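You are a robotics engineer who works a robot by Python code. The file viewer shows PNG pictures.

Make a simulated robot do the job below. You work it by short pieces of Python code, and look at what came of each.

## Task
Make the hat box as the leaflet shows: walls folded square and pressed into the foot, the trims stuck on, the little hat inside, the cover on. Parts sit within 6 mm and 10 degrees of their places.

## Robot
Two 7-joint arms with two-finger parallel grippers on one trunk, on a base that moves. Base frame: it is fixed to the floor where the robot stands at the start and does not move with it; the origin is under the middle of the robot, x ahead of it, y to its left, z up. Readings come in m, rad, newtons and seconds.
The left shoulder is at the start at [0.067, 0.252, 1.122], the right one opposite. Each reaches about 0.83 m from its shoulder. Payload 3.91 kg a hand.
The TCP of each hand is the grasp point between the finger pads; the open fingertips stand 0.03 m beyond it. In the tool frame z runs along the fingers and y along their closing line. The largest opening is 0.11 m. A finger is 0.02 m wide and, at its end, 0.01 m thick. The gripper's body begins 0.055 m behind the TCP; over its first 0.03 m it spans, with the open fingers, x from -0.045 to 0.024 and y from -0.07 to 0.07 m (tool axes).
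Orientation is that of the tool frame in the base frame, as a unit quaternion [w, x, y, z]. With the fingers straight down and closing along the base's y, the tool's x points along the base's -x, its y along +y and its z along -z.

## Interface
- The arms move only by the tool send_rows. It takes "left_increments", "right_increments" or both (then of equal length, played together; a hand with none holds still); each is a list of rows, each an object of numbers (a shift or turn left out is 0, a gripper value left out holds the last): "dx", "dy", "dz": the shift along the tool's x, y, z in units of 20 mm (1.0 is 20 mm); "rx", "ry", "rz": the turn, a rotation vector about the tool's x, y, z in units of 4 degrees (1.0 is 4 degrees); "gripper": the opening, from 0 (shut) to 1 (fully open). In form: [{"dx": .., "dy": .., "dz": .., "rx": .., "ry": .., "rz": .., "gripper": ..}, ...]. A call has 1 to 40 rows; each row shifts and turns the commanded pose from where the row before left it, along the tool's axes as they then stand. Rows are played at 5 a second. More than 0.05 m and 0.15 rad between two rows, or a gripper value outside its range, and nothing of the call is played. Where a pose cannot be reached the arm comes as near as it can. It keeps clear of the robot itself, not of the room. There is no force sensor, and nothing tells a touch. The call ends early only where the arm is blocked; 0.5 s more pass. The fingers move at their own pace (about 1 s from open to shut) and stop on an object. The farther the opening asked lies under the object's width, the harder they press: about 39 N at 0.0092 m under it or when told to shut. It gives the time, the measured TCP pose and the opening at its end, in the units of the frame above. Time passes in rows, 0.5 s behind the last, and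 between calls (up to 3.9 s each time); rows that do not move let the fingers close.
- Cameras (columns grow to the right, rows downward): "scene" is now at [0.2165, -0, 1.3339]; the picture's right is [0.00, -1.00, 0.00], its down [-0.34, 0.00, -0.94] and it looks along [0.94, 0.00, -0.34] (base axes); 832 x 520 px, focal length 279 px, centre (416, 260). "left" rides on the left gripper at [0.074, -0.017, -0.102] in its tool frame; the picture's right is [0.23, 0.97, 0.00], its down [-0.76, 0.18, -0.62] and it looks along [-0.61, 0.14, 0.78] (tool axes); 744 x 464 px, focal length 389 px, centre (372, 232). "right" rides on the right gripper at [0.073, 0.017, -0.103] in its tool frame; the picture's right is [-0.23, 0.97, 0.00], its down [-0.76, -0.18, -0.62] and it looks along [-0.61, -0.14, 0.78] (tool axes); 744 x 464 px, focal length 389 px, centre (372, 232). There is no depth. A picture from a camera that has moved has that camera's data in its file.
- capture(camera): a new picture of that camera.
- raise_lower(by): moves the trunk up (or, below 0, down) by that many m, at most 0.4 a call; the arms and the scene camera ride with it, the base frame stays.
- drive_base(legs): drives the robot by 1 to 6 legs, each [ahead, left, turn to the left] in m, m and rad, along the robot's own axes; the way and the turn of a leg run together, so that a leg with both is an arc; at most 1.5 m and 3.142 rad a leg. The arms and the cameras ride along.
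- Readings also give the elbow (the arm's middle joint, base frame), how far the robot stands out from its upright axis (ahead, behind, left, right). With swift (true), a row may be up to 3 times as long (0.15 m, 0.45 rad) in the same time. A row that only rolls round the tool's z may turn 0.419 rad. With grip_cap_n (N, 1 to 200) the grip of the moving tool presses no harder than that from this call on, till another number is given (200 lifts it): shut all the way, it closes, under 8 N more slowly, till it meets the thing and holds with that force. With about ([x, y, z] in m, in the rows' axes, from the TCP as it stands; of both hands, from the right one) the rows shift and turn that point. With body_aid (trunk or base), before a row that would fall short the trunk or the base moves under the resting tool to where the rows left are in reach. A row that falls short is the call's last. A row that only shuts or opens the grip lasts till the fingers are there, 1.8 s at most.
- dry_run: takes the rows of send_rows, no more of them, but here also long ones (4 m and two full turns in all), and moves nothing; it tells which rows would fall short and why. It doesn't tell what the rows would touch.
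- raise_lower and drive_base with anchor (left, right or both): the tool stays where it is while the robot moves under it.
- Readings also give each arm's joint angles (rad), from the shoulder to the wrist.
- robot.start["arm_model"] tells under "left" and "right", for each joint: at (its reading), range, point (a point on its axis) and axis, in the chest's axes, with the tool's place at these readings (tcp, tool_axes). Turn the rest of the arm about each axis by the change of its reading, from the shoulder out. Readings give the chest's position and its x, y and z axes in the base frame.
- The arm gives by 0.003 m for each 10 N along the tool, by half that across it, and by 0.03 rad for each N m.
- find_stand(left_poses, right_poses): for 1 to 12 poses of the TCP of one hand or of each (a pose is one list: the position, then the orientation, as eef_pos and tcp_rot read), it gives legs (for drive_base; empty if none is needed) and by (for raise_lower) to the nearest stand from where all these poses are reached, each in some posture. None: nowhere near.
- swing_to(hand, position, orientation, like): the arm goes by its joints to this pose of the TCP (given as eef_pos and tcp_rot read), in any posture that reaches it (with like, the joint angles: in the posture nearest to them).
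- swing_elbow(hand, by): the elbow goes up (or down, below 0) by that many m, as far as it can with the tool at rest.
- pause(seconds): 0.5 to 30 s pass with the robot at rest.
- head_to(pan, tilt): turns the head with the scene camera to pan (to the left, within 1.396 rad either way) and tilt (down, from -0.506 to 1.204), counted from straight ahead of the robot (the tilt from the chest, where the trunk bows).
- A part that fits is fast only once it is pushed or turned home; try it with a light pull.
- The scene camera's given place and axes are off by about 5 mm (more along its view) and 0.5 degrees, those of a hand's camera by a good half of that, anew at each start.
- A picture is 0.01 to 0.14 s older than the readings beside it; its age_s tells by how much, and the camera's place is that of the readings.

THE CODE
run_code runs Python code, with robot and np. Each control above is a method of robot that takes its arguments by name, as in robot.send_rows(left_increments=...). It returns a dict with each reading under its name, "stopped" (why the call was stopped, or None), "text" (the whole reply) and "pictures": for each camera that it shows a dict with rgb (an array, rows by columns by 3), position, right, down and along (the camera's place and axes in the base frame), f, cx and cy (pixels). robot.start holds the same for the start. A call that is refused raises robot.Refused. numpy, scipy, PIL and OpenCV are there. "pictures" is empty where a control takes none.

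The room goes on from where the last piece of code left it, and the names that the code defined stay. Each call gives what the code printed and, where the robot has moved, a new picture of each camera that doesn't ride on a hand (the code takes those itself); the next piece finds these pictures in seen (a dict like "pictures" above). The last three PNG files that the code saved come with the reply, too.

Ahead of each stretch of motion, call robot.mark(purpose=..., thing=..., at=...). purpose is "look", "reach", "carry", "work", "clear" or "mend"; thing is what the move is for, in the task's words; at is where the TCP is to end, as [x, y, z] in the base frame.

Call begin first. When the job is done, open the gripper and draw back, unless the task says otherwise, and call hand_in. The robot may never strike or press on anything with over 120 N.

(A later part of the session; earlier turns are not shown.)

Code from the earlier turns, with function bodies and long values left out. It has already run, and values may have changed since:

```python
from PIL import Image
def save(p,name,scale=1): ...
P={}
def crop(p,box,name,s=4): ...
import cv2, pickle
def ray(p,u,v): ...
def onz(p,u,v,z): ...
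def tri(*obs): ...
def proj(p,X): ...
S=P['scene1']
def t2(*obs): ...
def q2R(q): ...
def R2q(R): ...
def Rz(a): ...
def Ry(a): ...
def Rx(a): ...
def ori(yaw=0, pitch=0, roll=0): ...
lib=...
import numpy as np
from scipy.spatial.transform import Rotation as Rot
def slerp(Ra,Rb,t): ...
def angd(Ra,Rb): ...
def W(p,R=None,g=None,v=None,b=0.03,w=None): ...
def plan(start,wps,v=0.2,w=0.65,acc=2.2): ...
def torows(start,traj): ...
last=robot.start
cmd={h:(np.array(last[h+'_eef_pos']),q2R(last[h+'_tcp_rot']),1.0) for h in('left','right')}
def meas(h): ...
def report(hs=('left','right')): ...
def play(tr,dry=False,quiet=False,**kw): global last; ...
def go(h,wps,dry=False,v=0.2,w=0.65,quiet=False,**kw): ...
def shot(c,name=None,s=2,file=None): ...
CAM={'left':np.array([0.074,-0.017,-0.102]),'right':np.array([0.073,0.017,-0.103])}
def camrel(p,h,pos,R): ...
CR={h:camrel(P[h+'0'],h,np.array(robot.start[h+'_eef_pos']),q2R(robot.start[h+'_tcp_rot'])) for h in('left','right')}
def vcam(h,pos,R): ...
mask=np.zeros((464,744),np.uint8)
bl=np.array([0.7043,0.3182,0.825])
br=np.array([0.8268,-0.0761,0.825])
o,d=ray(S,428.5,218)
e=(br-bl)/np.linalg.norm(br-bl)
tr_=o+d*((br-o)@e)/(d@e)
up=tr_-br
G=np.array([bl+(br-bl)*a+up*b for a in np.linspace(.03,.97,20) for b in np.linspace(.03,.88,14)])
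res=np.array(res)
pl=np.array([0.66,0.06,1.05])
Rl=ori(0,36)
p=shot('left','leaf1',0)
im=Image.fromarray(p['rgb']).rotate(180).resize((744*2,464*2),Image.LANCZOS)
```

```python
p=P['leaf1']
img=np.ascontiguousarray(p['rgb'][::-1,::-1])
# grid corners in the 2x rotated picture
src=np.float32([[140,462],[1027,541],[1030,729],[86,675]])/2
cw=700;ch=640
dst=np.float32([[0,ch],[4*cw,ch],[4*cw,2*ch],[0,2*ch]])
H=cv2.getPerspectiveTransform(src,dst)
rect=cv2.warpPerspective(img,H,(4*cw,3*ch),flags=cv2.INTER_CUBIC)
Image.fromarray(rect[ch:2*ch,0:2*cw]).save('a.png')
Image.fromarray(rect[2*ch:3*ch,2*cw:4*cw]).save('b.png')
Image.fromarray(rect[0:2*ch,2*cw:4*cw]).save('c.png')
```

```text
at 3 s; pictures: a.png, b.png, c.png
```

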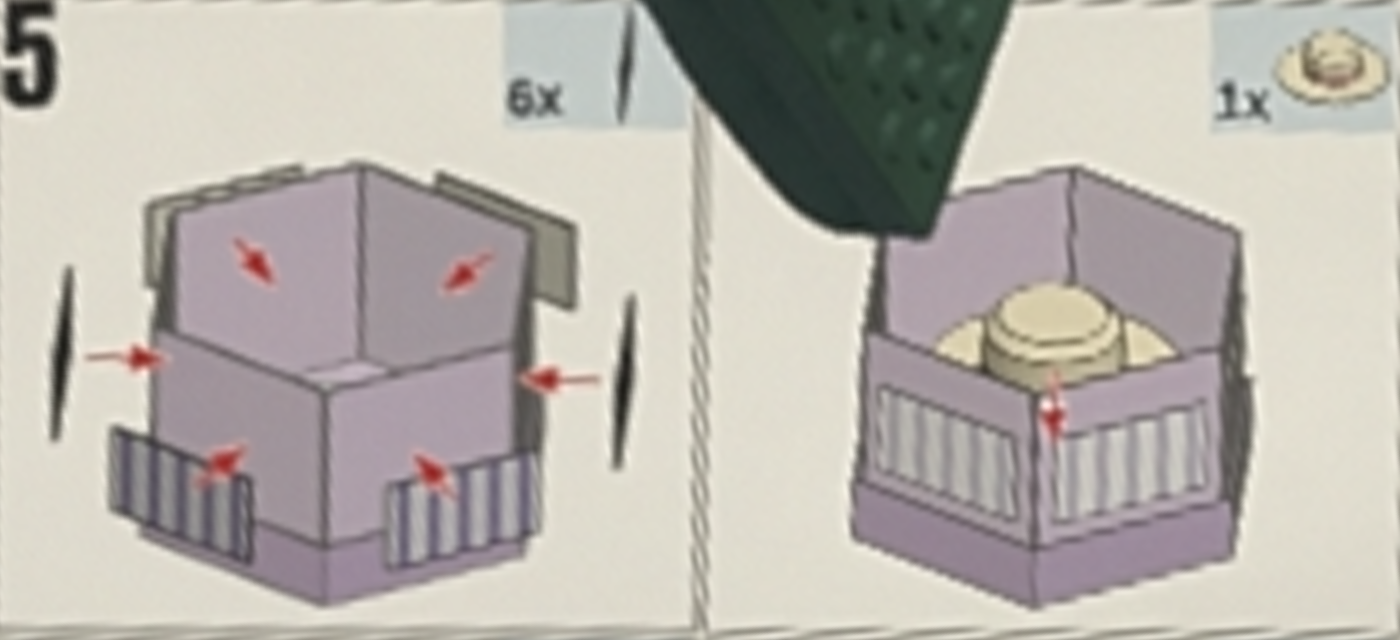

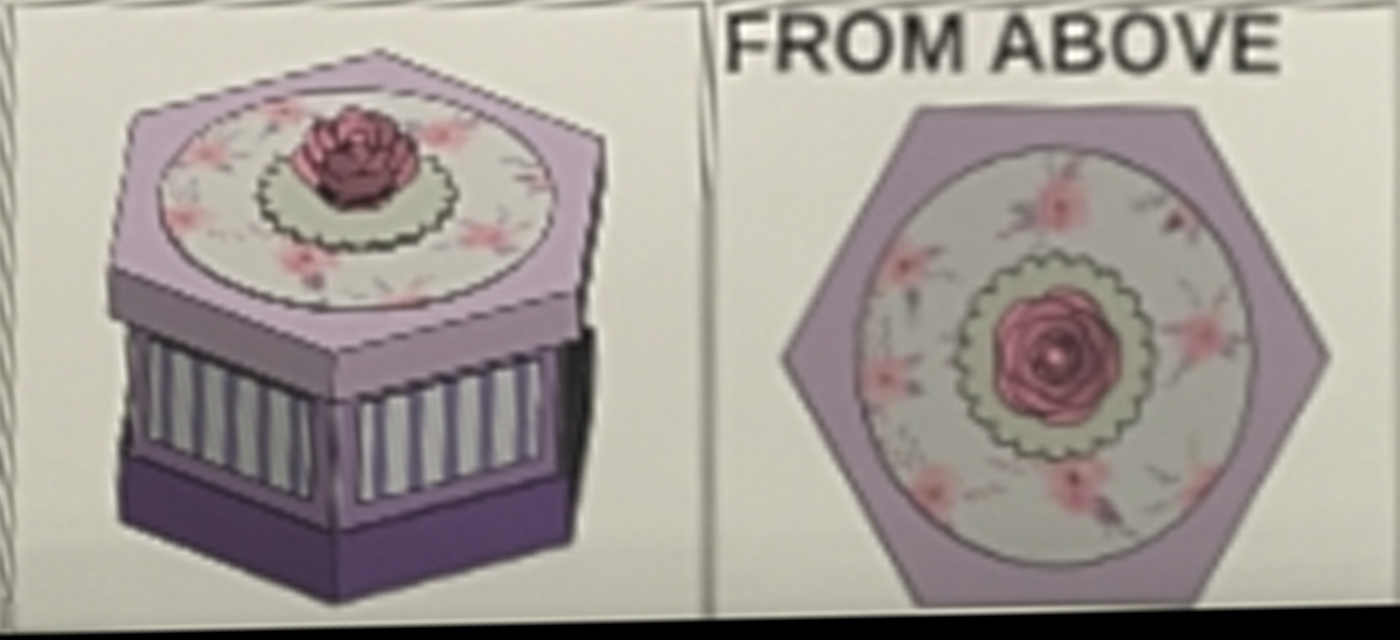

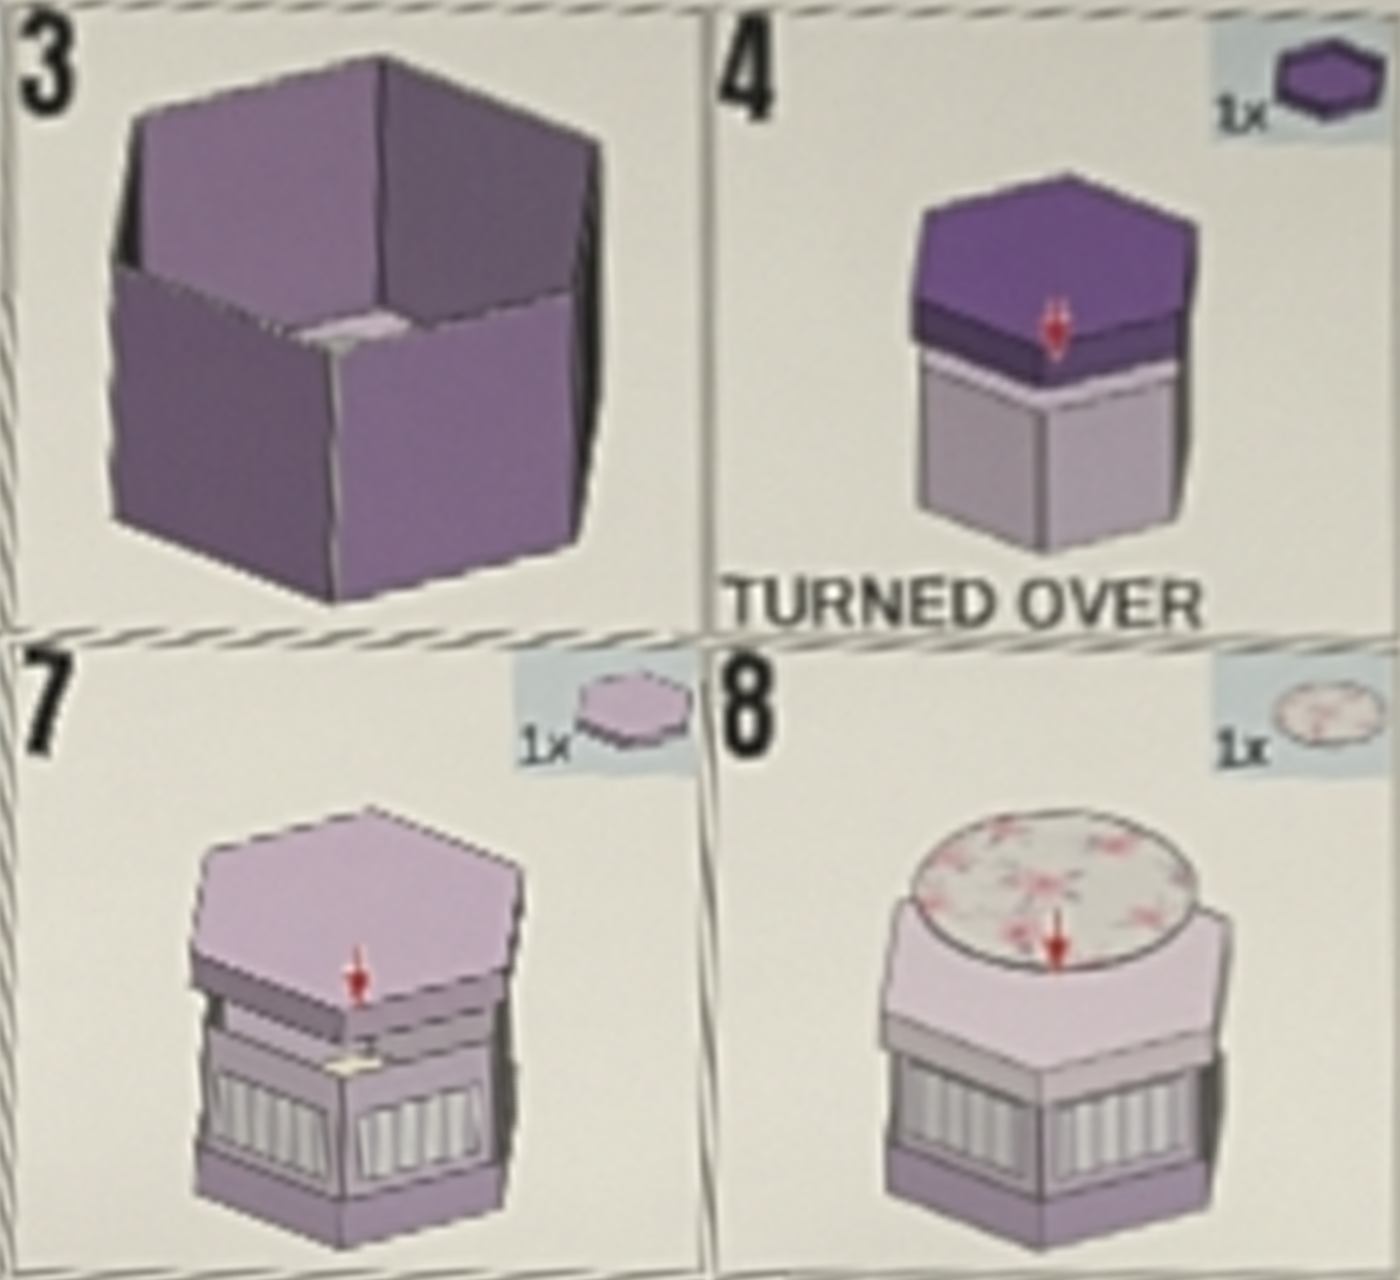

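```python
P['scene2']=shot('scene',s=0)
def ortho(p,z,x0,x1,y0,y1,res=0.0006):
    xs=np.arange(x1,x0,-res);ys=np.arange(y1,y0,-res)
    X,Y=np.meshgrid(xs,ys,indexing='ij')
    uv=proj(p,np.stack([X,Y,np.full_like(X,z)],-1)).astype(np.float32)
    return cv2.remap(np.ascontiguousarray(p['rgb']),uv[...,0],uv[...,1],cv2.INTER_CUBIC)
def orthog(p,z,x0,x1,y0,y1,res=0.0006,name='o.png',step=0.05):
    im=ortho(p,z,x0,x1,y0,y1,res)
    for x in np.arange(np.ceil(x0/step)*step,x1,step):
        r=int(round((x1-x)/res));cv2.putText(im,'%.3f'%x,(2,r-2),0,0.45,(255,255,0),1)
        for y in np.arange(np.ceil(y0/step)*step,y1,step):
            c=int(round((y1-y)/res));cv2.drawMarker(im,(c,r),(255,255,0),cv2.MARKER_CROSS,7,1)
    for y in np.arange(np.ceil(y0/step)*step,y1,step):
        c=int(round((y1-y)/res));cv2.putText(im,'%.3f'%y,(c-20,12),0,0.45,(255,255,0),1)
    Image.fromarray(im).save(name);return im
orthog(P['left0'],0.825,0.25,0.9,-0.35,0.55,name='a.png')
orthog(P['scene2'],0.825,0.25,0.9,-0.35,0.55,name='b.png')
orthog(P['right0'],0.825,0.25,0.9,-0.4,0.5,name='c.png');
```

```text
at 3 s; pictures: a.png, b.png, c.png
```

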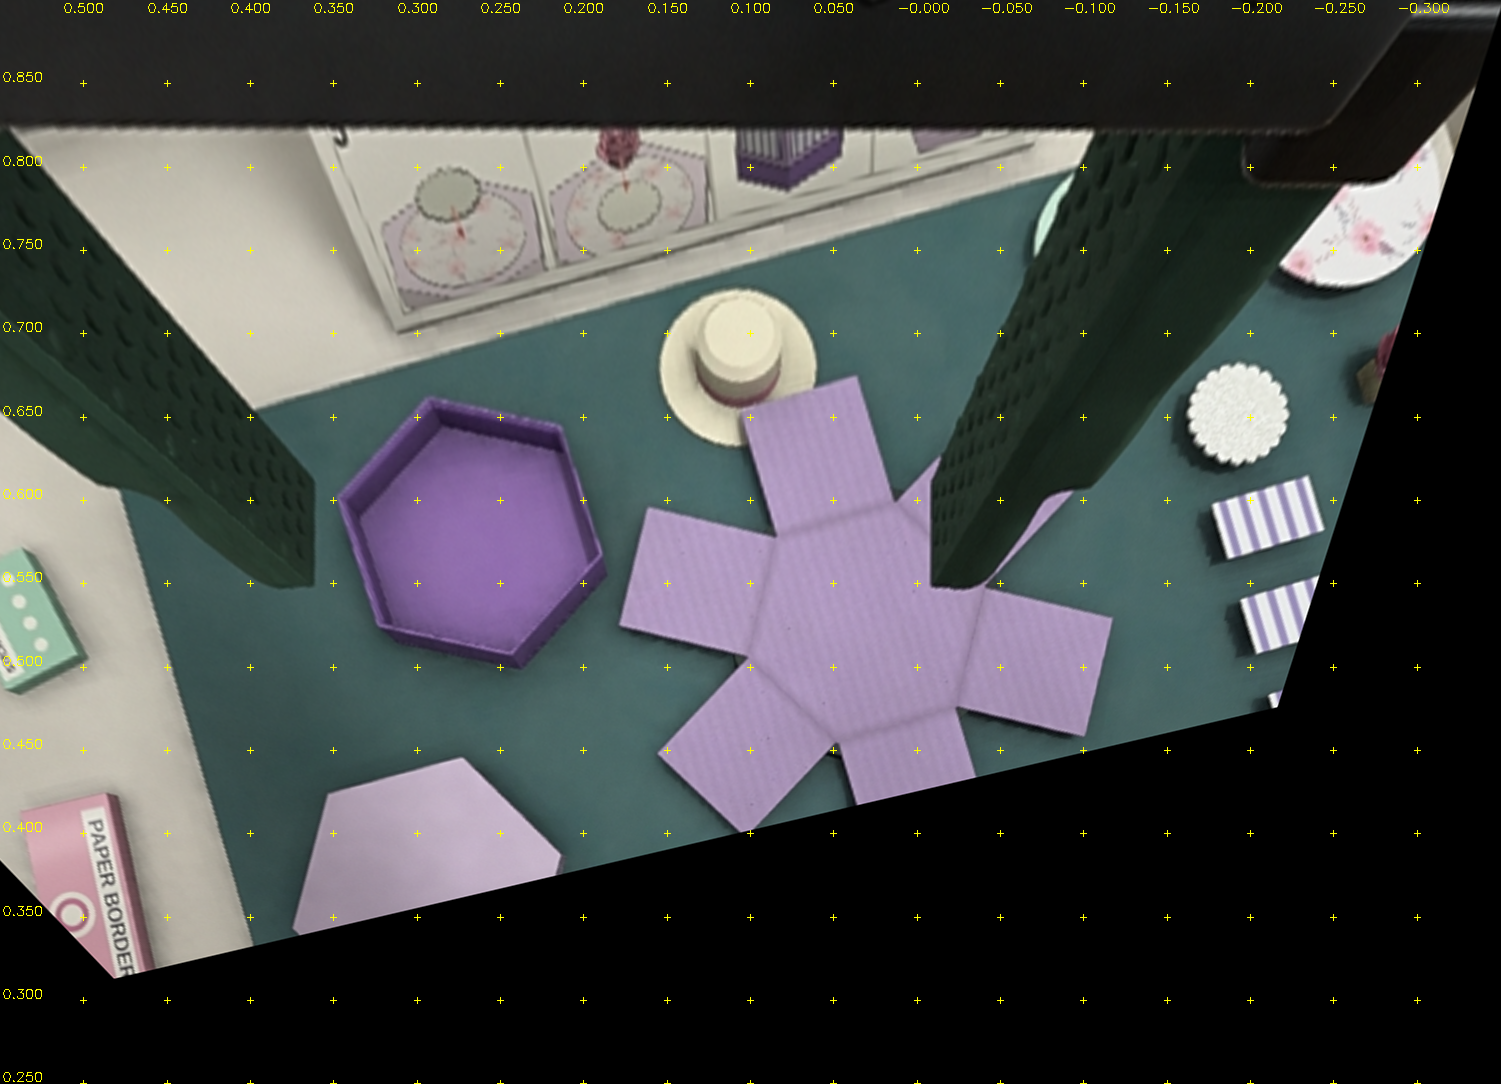

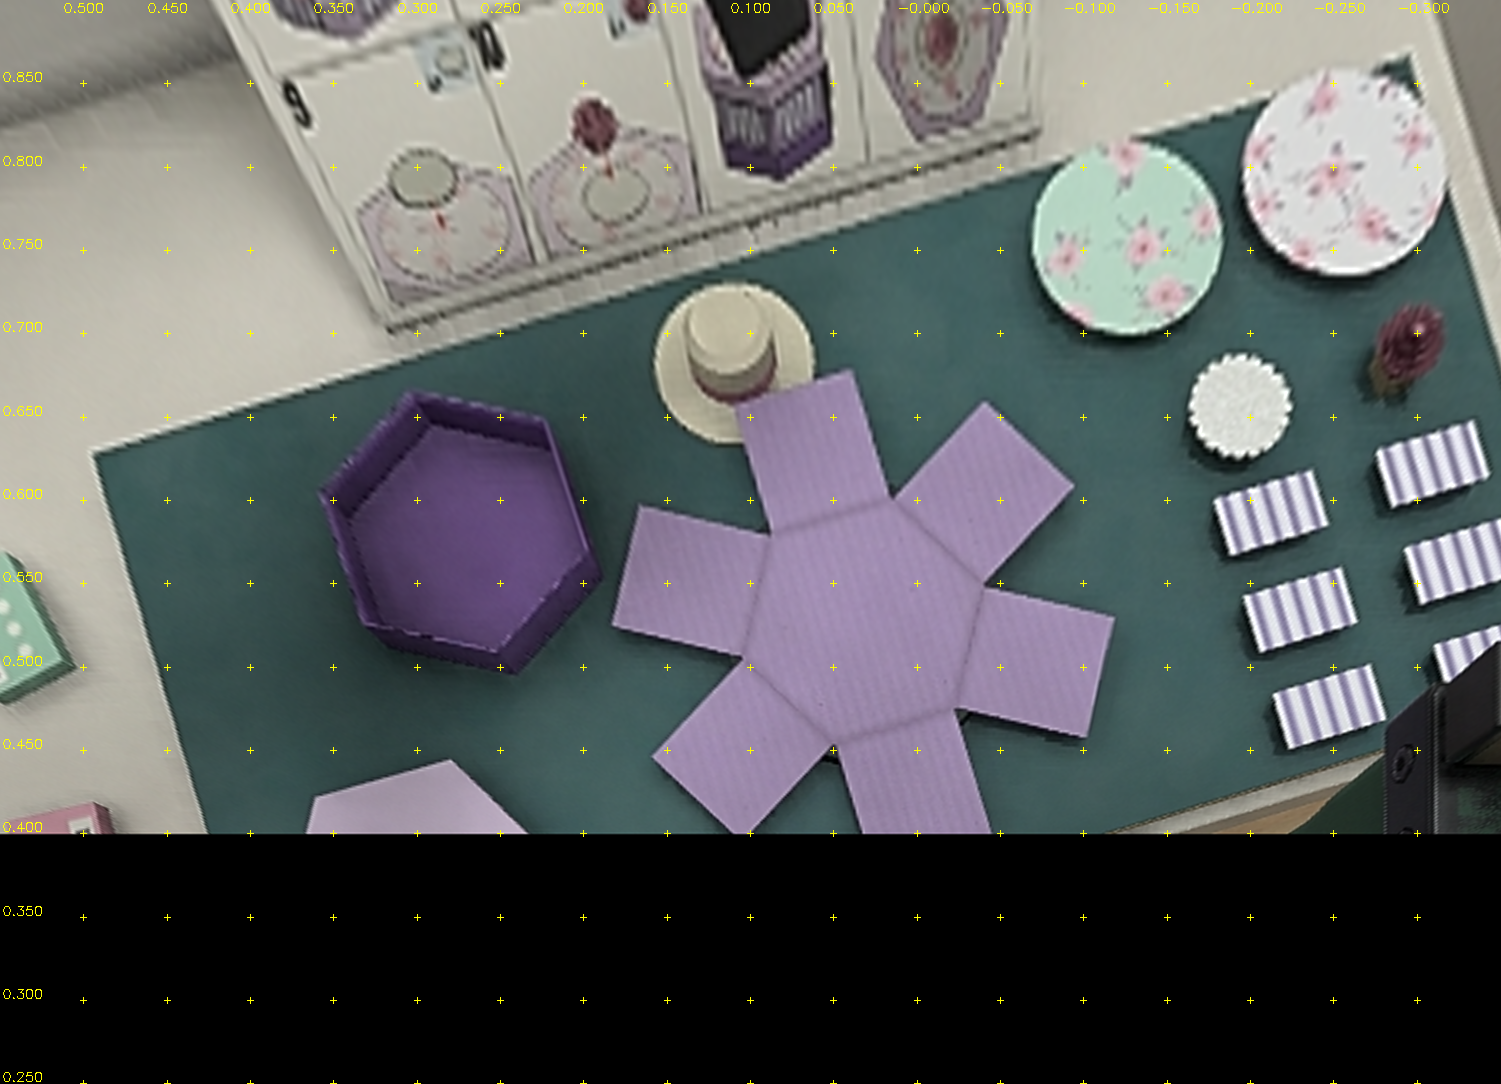

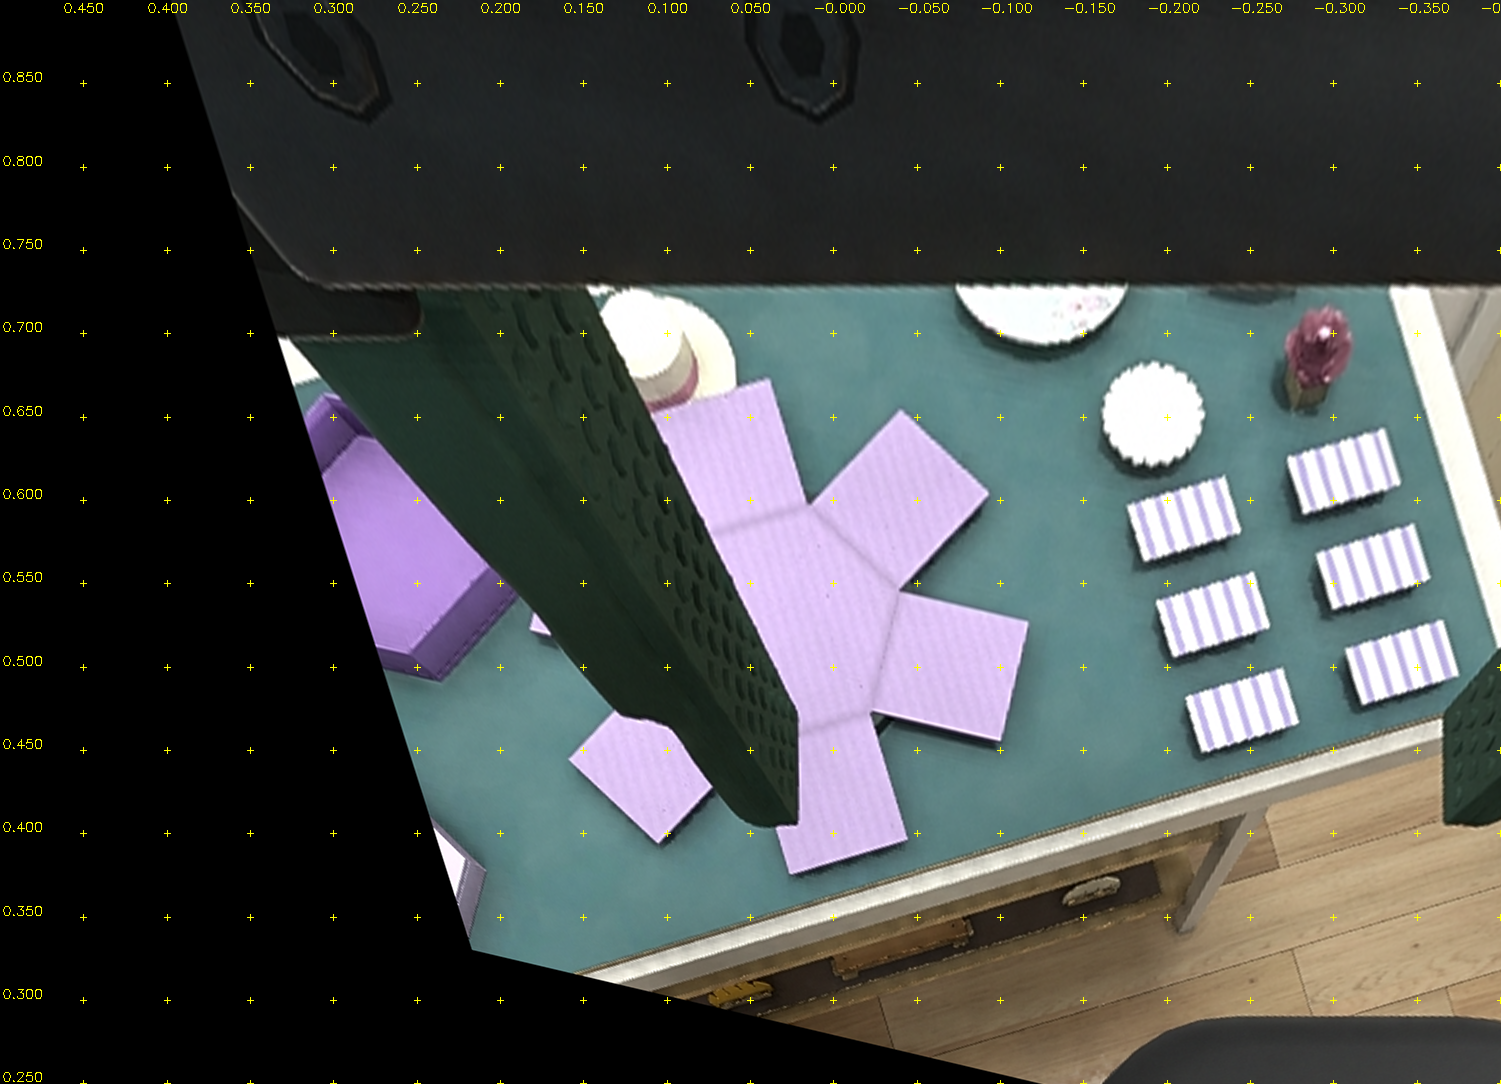

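```python
def crop(p,box,name,s=4,gam=1.0,rot=False):
    a=np.asarray(p['rgb'])[box[1]:box[3],box[0]:box[2]].astype(float)/255
    im=Image.fromarray((a**gam*255).astype(np.uint8))
    im=im.resize((int(im.width*s),int(im.height*s)),Image.BICUBIC)
    if rot: im=im.rotate(180)
    im.save(name)
def avg(c,n=6):
    ps=[robot.capture(camera=c)['pictures'][c] for i in range(n)]
    p=dict(ps[0]);p['rgb']=np.mean([q['rgb'] for q in ps],0).round().astype(np.uint8);return p
P['right0']=avg('right');P['scene2']=avg('scene')
crop(P['right0'],(230,160,560,340),'a.png',4.5,0.6,True)
crop(P['scene2'],(420,300,640,500),'b.png',6,0.6)
crop(P['left0'],(0,0,400,260),'c.png',3.5,0.6,True)
```

```text
at 3 s; pictures: a.png, b.png, c.png
```

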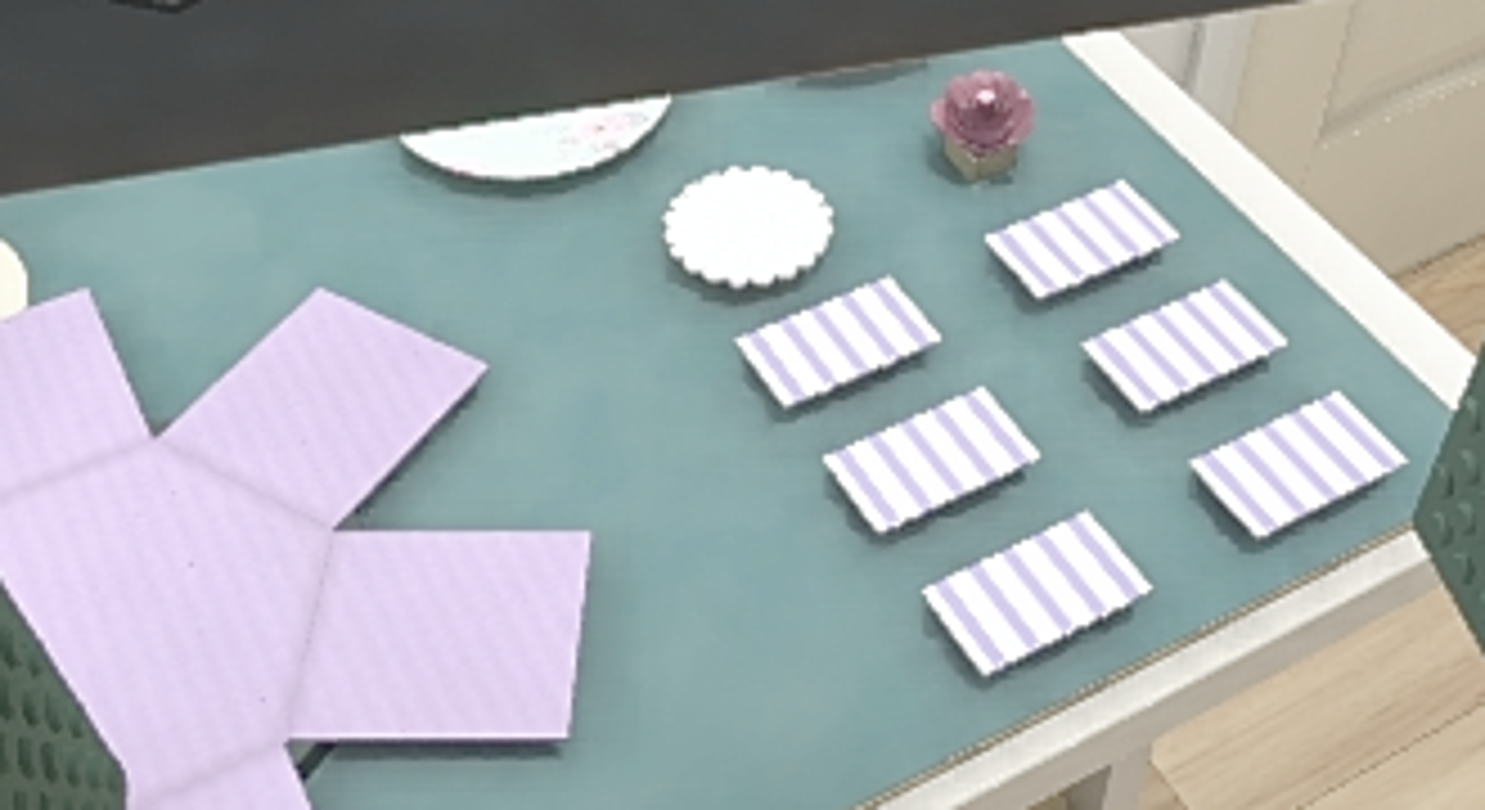

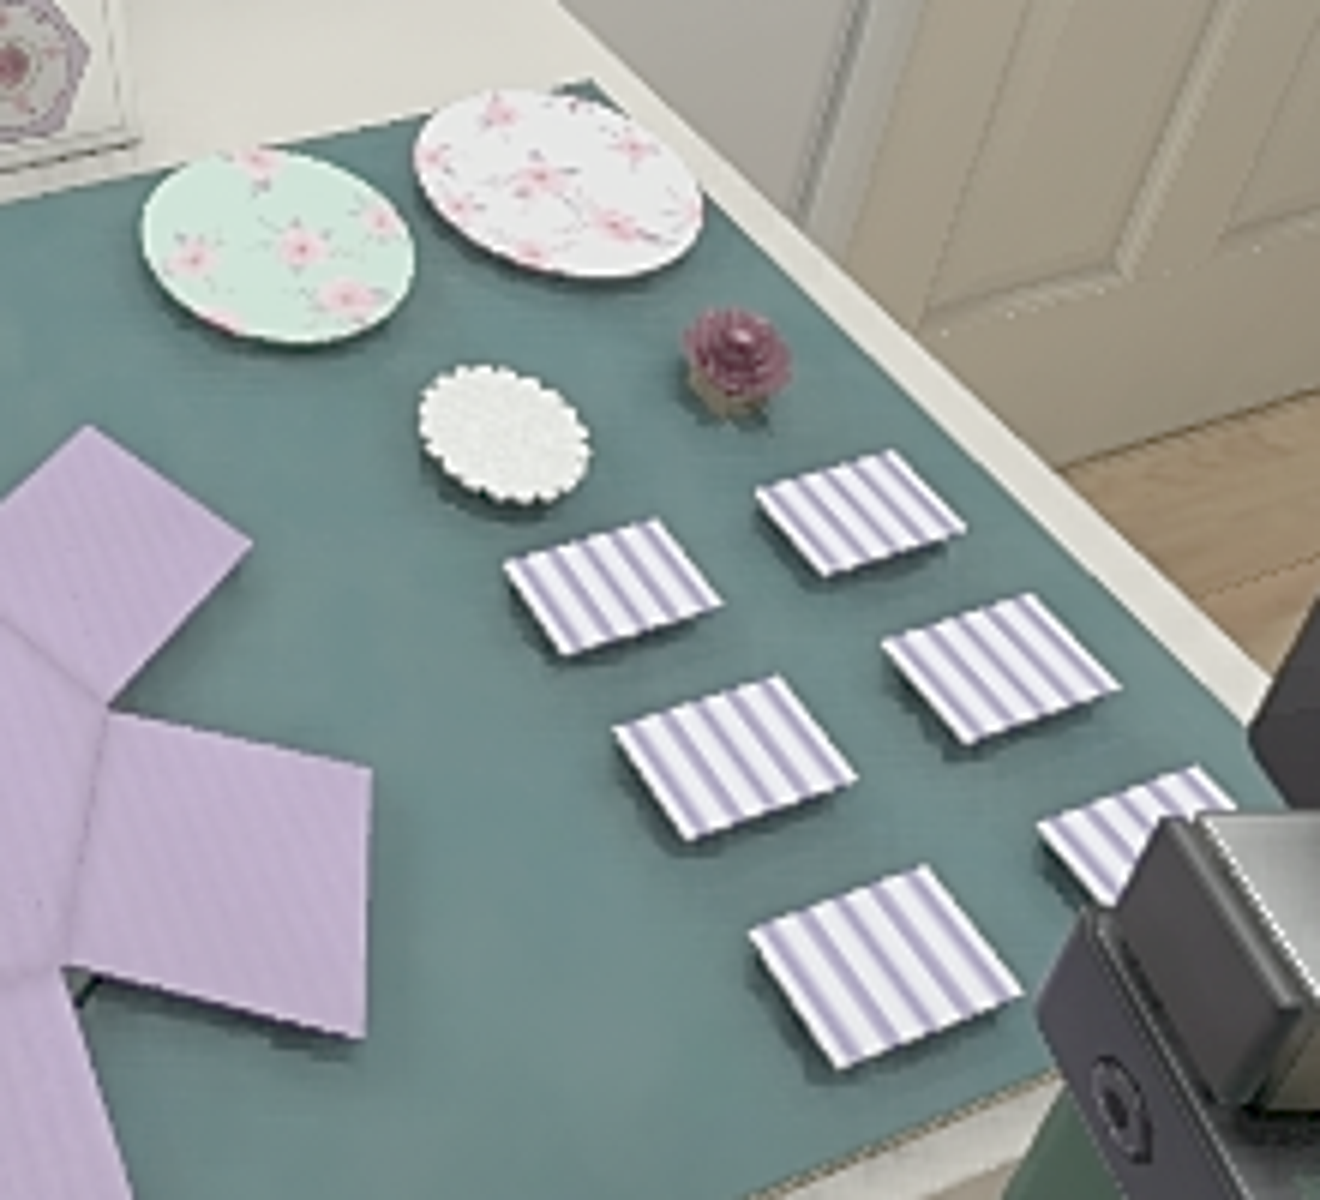

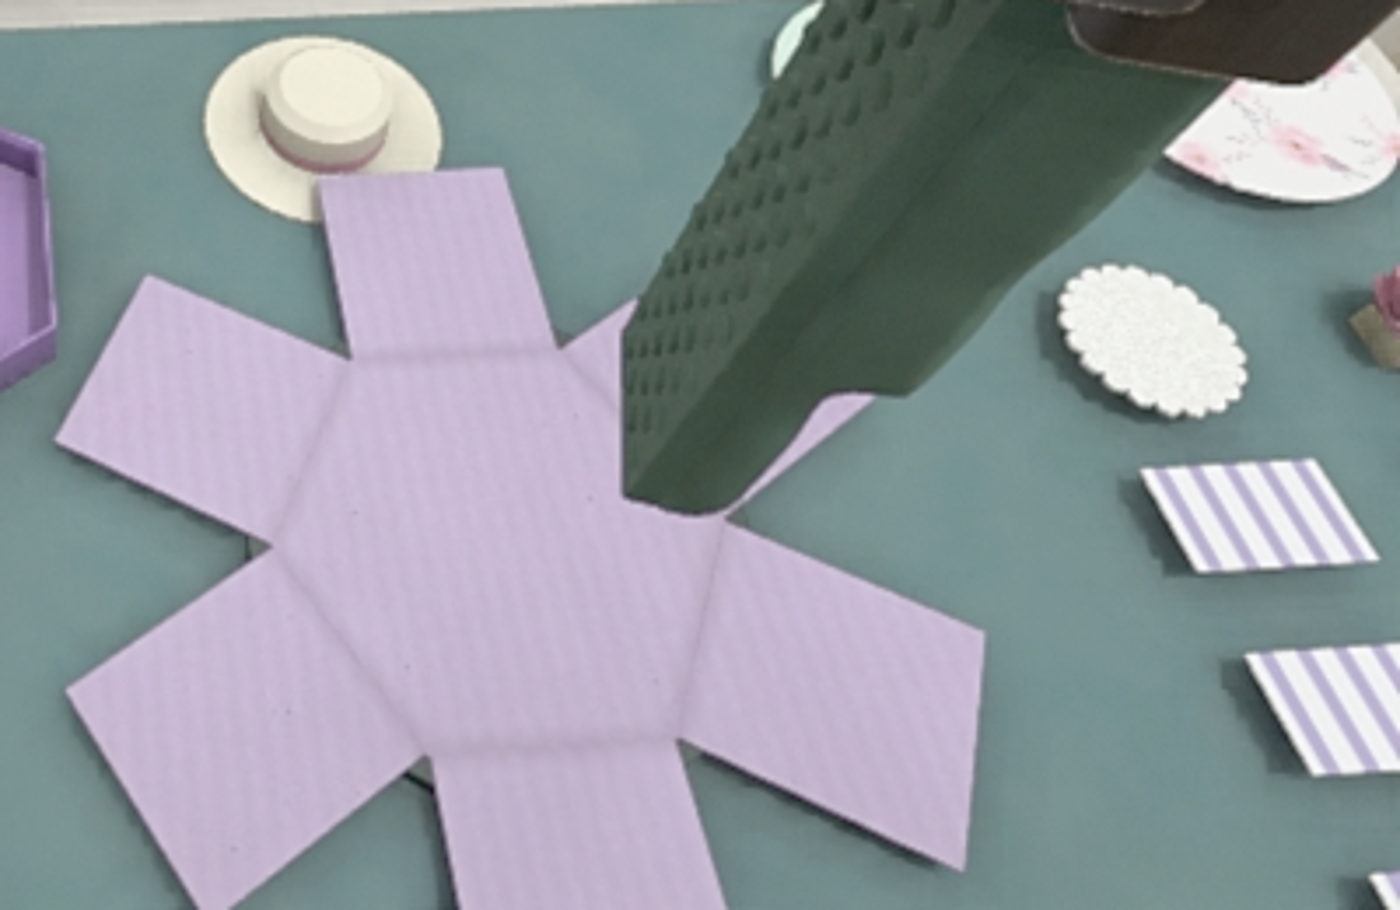

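```python
R_=P['right0']
print('leg foot',onz(R_,326,111,0.0))
for z in(0.15,0.3,0.5,0.8):
    print(z,[onz(R_,u/2,v/2,z)[:2] for u,v in[(0,45),(130,165),(290,203),(590,132),(660,80),(690,10)]])
print(last['stands out'])
for nm,pos in dict(green=[0.745,-0.125,0.85],pink=[0.77,-0.255,0.85]).items():
    for pit in(0,20,35):
        r=robot.find_stand(right_poses=[pos+R2q(ori(10,pit))]);print(nm,pit,r['text'][:300])
save(P['right0'],'a.png',2)
```

```text
leg foot [ 0.6351 -0.3779  0.    ]
0.15 [array([ 0.171 , -1.0848]), array([ 0.3375, -1.0298]), array([ 0.4361, -0.8444]), array([ 0.4428, -0.3913]), array([ 0.4025, -0.2797]), array([ 0.3345, -0.2199])]
0.3 [array([ 0.1736, -0.954 ]), array([ 0.3176, -0.9065]), array([ 0.4029, -0.7462]), array([ 0.4087, -0.3545]), array([ 0.3738, -0.2579]), array([ 0.315 , -0.2063])]
0.5 [array([ 0.1772, -0.7797]), array([ 0.2911, -0.7421]), array([ 0.3585, -0.6152]), array([ 0.3631, -0.3053]), array([ 0.3355, -0.229 ]), array([ 0.289 , -0.1881])]
0.8 [array([ 0.1824, -0.5182]), array([ 0.2513, -0.4955]), array([ 0.292 , -0.4189]), array([ 0.2948, -0.2317]), array([ 0.2781, -0.1855]), array([ 0.25  , -0.1608])]
[0.686, 0.296, 0.39, 0.466]
green 0 legs: [[0.15, 0.075, 0.0]]
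by: -0.1
green 20 legs: [[0.15, 0.0, 0.0]]
by: 0.0
green 35 legs: [[0.075, 0.075, 0.0]]
by: 0.0
pink 0 legs: [[0.225, 0.0, 0.0]]
by: 0.0
pink 20 legs: [[0.15, 0.0, 0.0]]
by: 0.0
pink 35 legs: [[0.075, 0.0, 0.0]]
by: -0.1
at 3 s; pictures: scene, a.png
```

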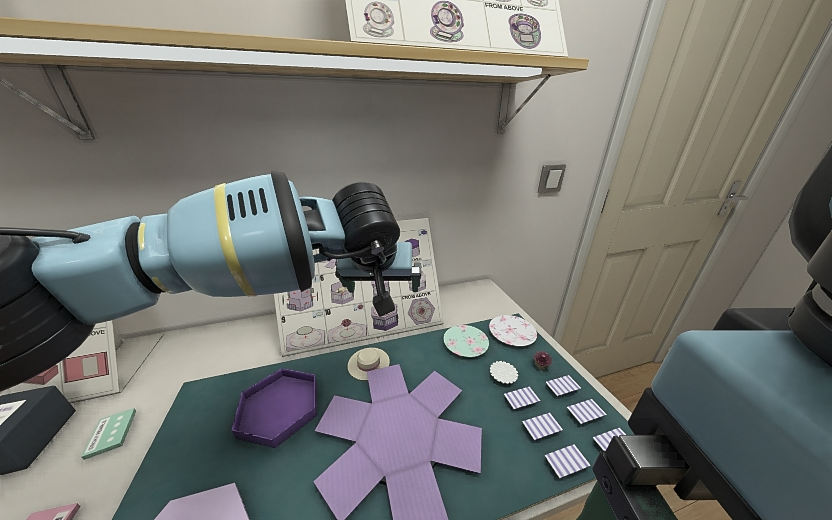

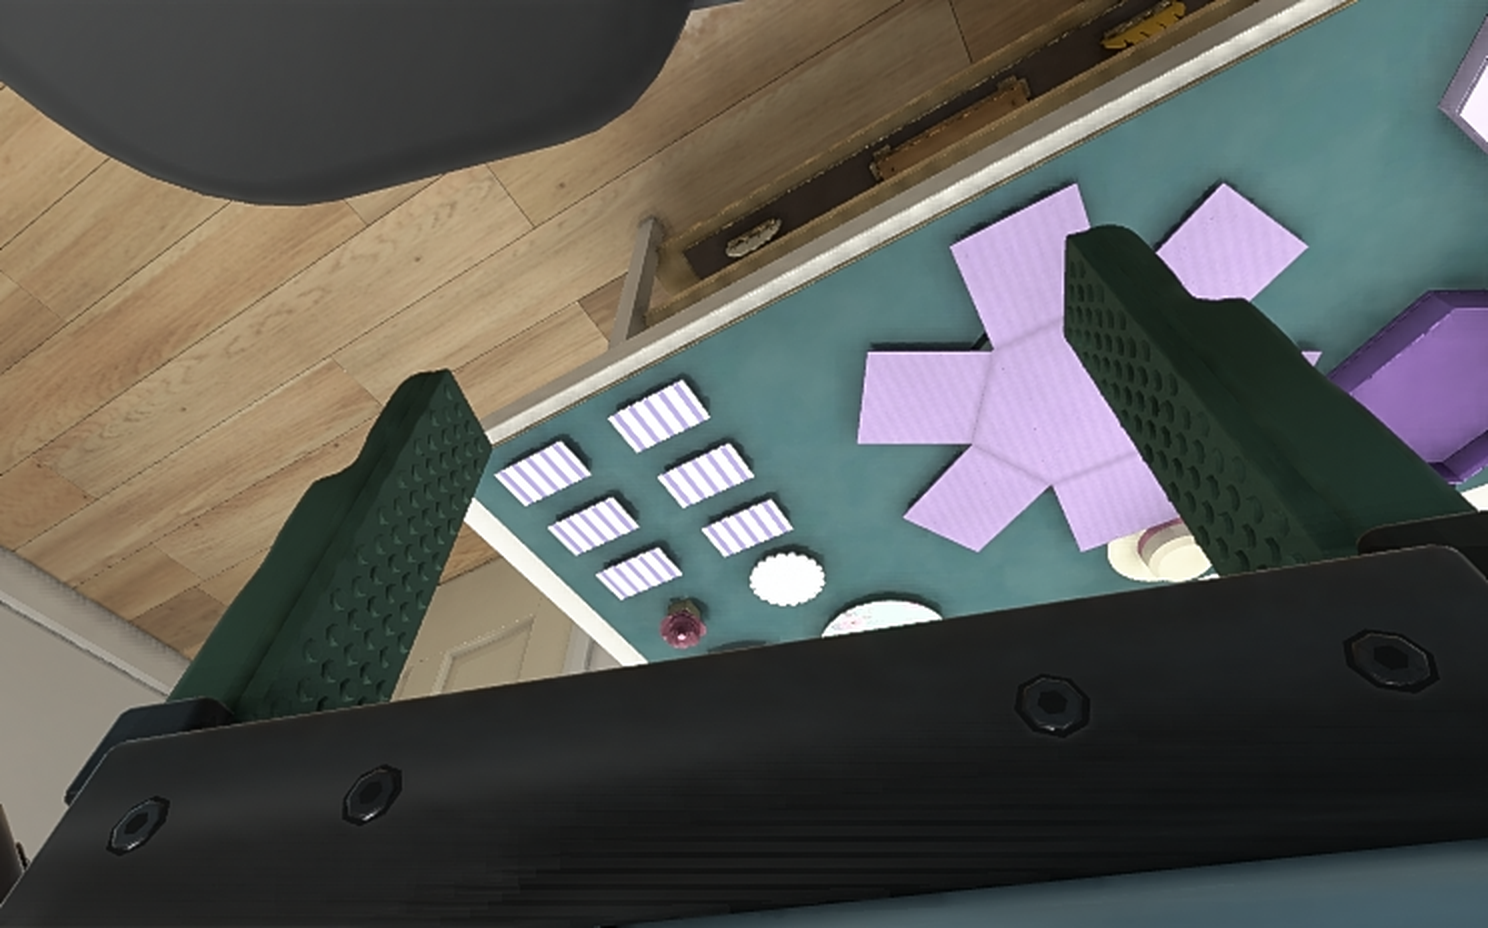

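```python
pl=np.array([0.35,0.33,1.02]);Rl=ori(-15,5)
robot.mark(purpose='clear',thing='the leaflet',at=pl.tolist())
wp=[W(pl,Rl)]
r=go('left',wp,dry=True)
if 'every row' in r['text']:
    go('left',wp,v=0.24)
    P['left1']=avg('left',3)
    crop(P['left1'],(0,0,744,464),'a.png',2,0.8,True)
```

```text
13 rows; dry: every row is in reach
NOTE ["left joints allow a turn about the tool's z of: [0.524, -5.411]"]
left p [0.3498 0.3298 1.0203] err mm [-0.2 -0.2  0.3] rot err deg [0.1  0.13 0.06] grip 0.1098 
   q [2.323, 1.395, -1.538, 2.388, -1.381, 1.677, -2.395] elbow [0.1475, 0.5731, 1.1497]
t 6.1 stopped None chest [0.0493, 0.0002, 1.1361] [0.885, 0.0, -0.4655]
at 6 s; pictures: scene, a.png
```

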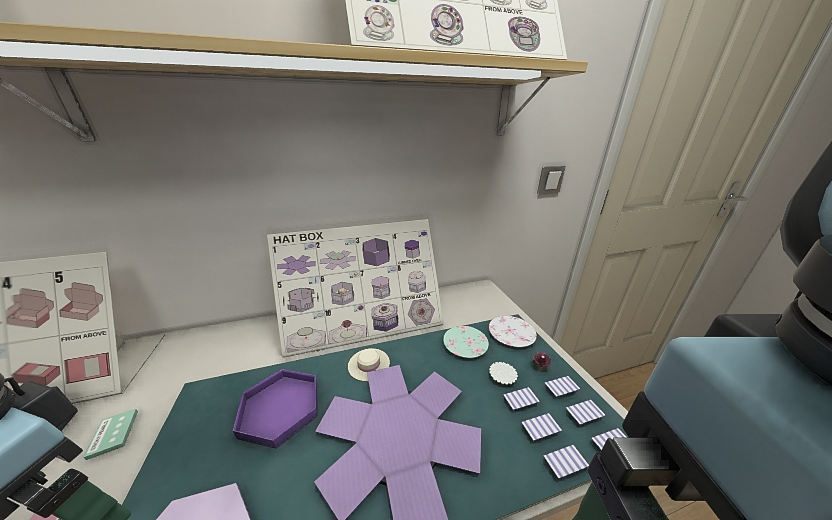

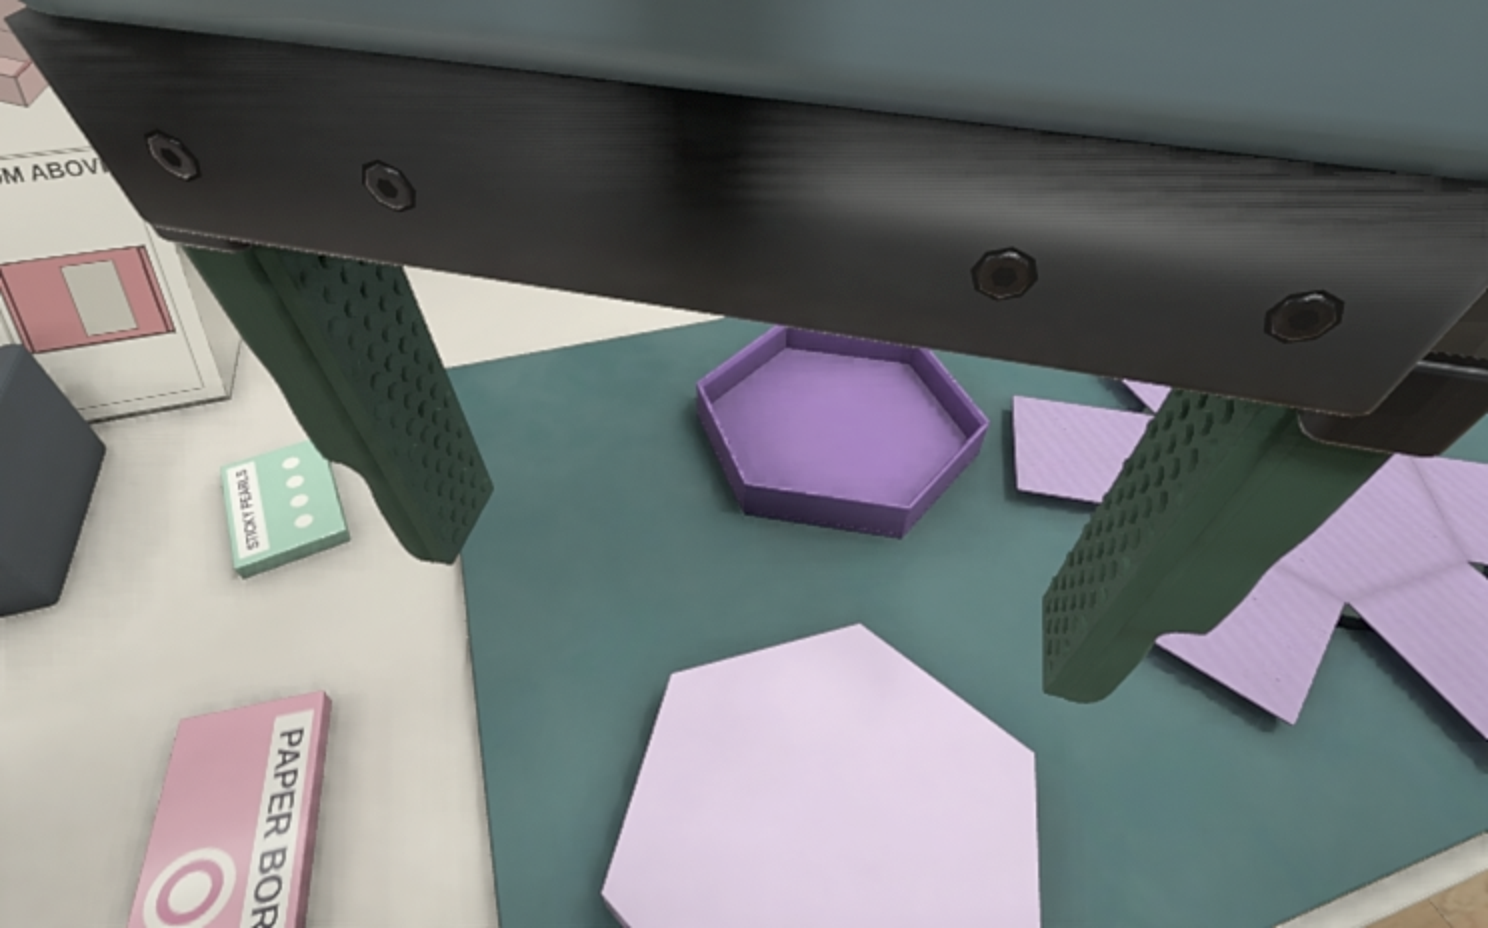

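```python
P['scene3']=avg('scene',3);P['right1']=avg('right',3)
def sync(hs=('left','right')):
    for h in hs:
        p,R=meas(h);cmd[h]=(p,R,cmd[h][2])
# arc: body-frame twist that ends at (0.117,-0.14), heading +17 deg
th=np.radians(17);V=np.array([[np.sin(th)/th,-(1-np.cos(th))/th],[(1-np.cos(th))/th,np.sin(th)/th]])
leg=np.linalg.solve(V,[0.117,-0.135]);print(leg)
pr=Rz(17)@cmd['right'][0]+[0.117,-0.135,0]
robot.mark(purpose='reach',thing='the green disc',at=pr.tolist())
last=robot.drive_base(legs=[[float(leg[0]),float(leg[1]),float(th)]]);print(last['text'])
sync()
```

```text
[ 0.0961 -0.1514]
t: 8.4
left_eef_pos: [0.3555, 0.2809, 1.0198]
left_tcp_rot: [0.042, -0.018, 0.999, 0.002]
left_grip_width: 0.1098
left_joint angles: [2.325, 1.393, -1.538, 2.388, -1.379, 1.677, -2.391]
left_elbow: [0.0918, 0.4585, 1.1492]
right_eef_pos: [0.4094, -0.1886, 1.1563]
right_tcp_rot: [0.001, -0.147, 0.989, 0.0]
right_grip_width: 0.1102
right_joint angles: [2.231, 0.496, -0.864, 2.295, -0.876, 2.009, -1.124]
right_elbow: [0.5759, -0.4044, 1.1975]
trunk travel left (down, up): [-0.39, 0.125]
robot x, y, heading: [0.1166, -0.1352, 0.295]
stands out: [0.439, 0.295, 0.641, 0.466]
chest position: [0.1627, -0.1217, 1.1355]
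chest axes: [[0.8465, 0.2581, -0.4657], [-0.2915, 0.9566, 0.0003], [0.4455, 0.1355, 0.8849]]
head pan, tilt: [0.0, 0.466]
at 8 s; pictures: scene
```

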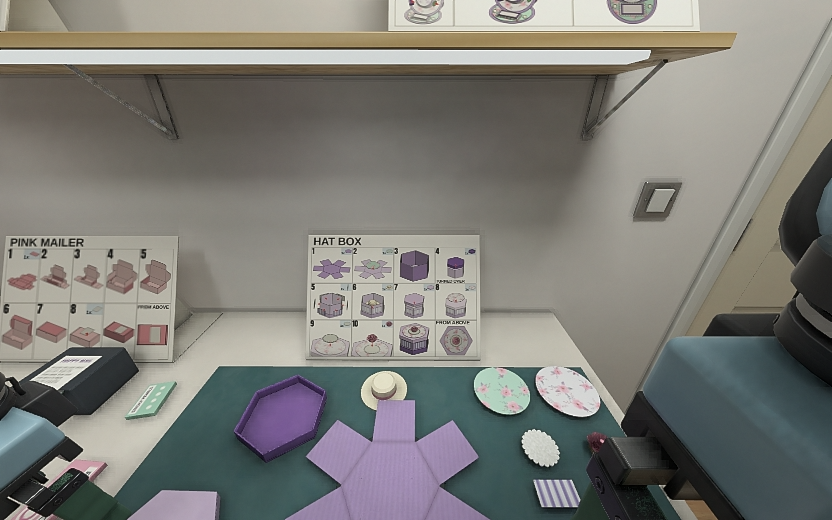

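```python
P['scene4']=avg('scene',3);P['right2']=avg('right',3);P['left2']=avg('left',3)
for k in P: P[k]['cam']='scene' if k.startswith('scene') else('right' if k.startswith('right') else 'left')
crop(P['left2'],(0,0,744,464),'a.png',2,0.8,True)
crop(P['right2'],(0,0,744,464),'b.png',2,0.8,True)
crop(P['scene4'],(200,330,660,520),'c.png',3.3,0.8)
```

```text
at 8 s; pictures: a.png, b.png, c.png
```

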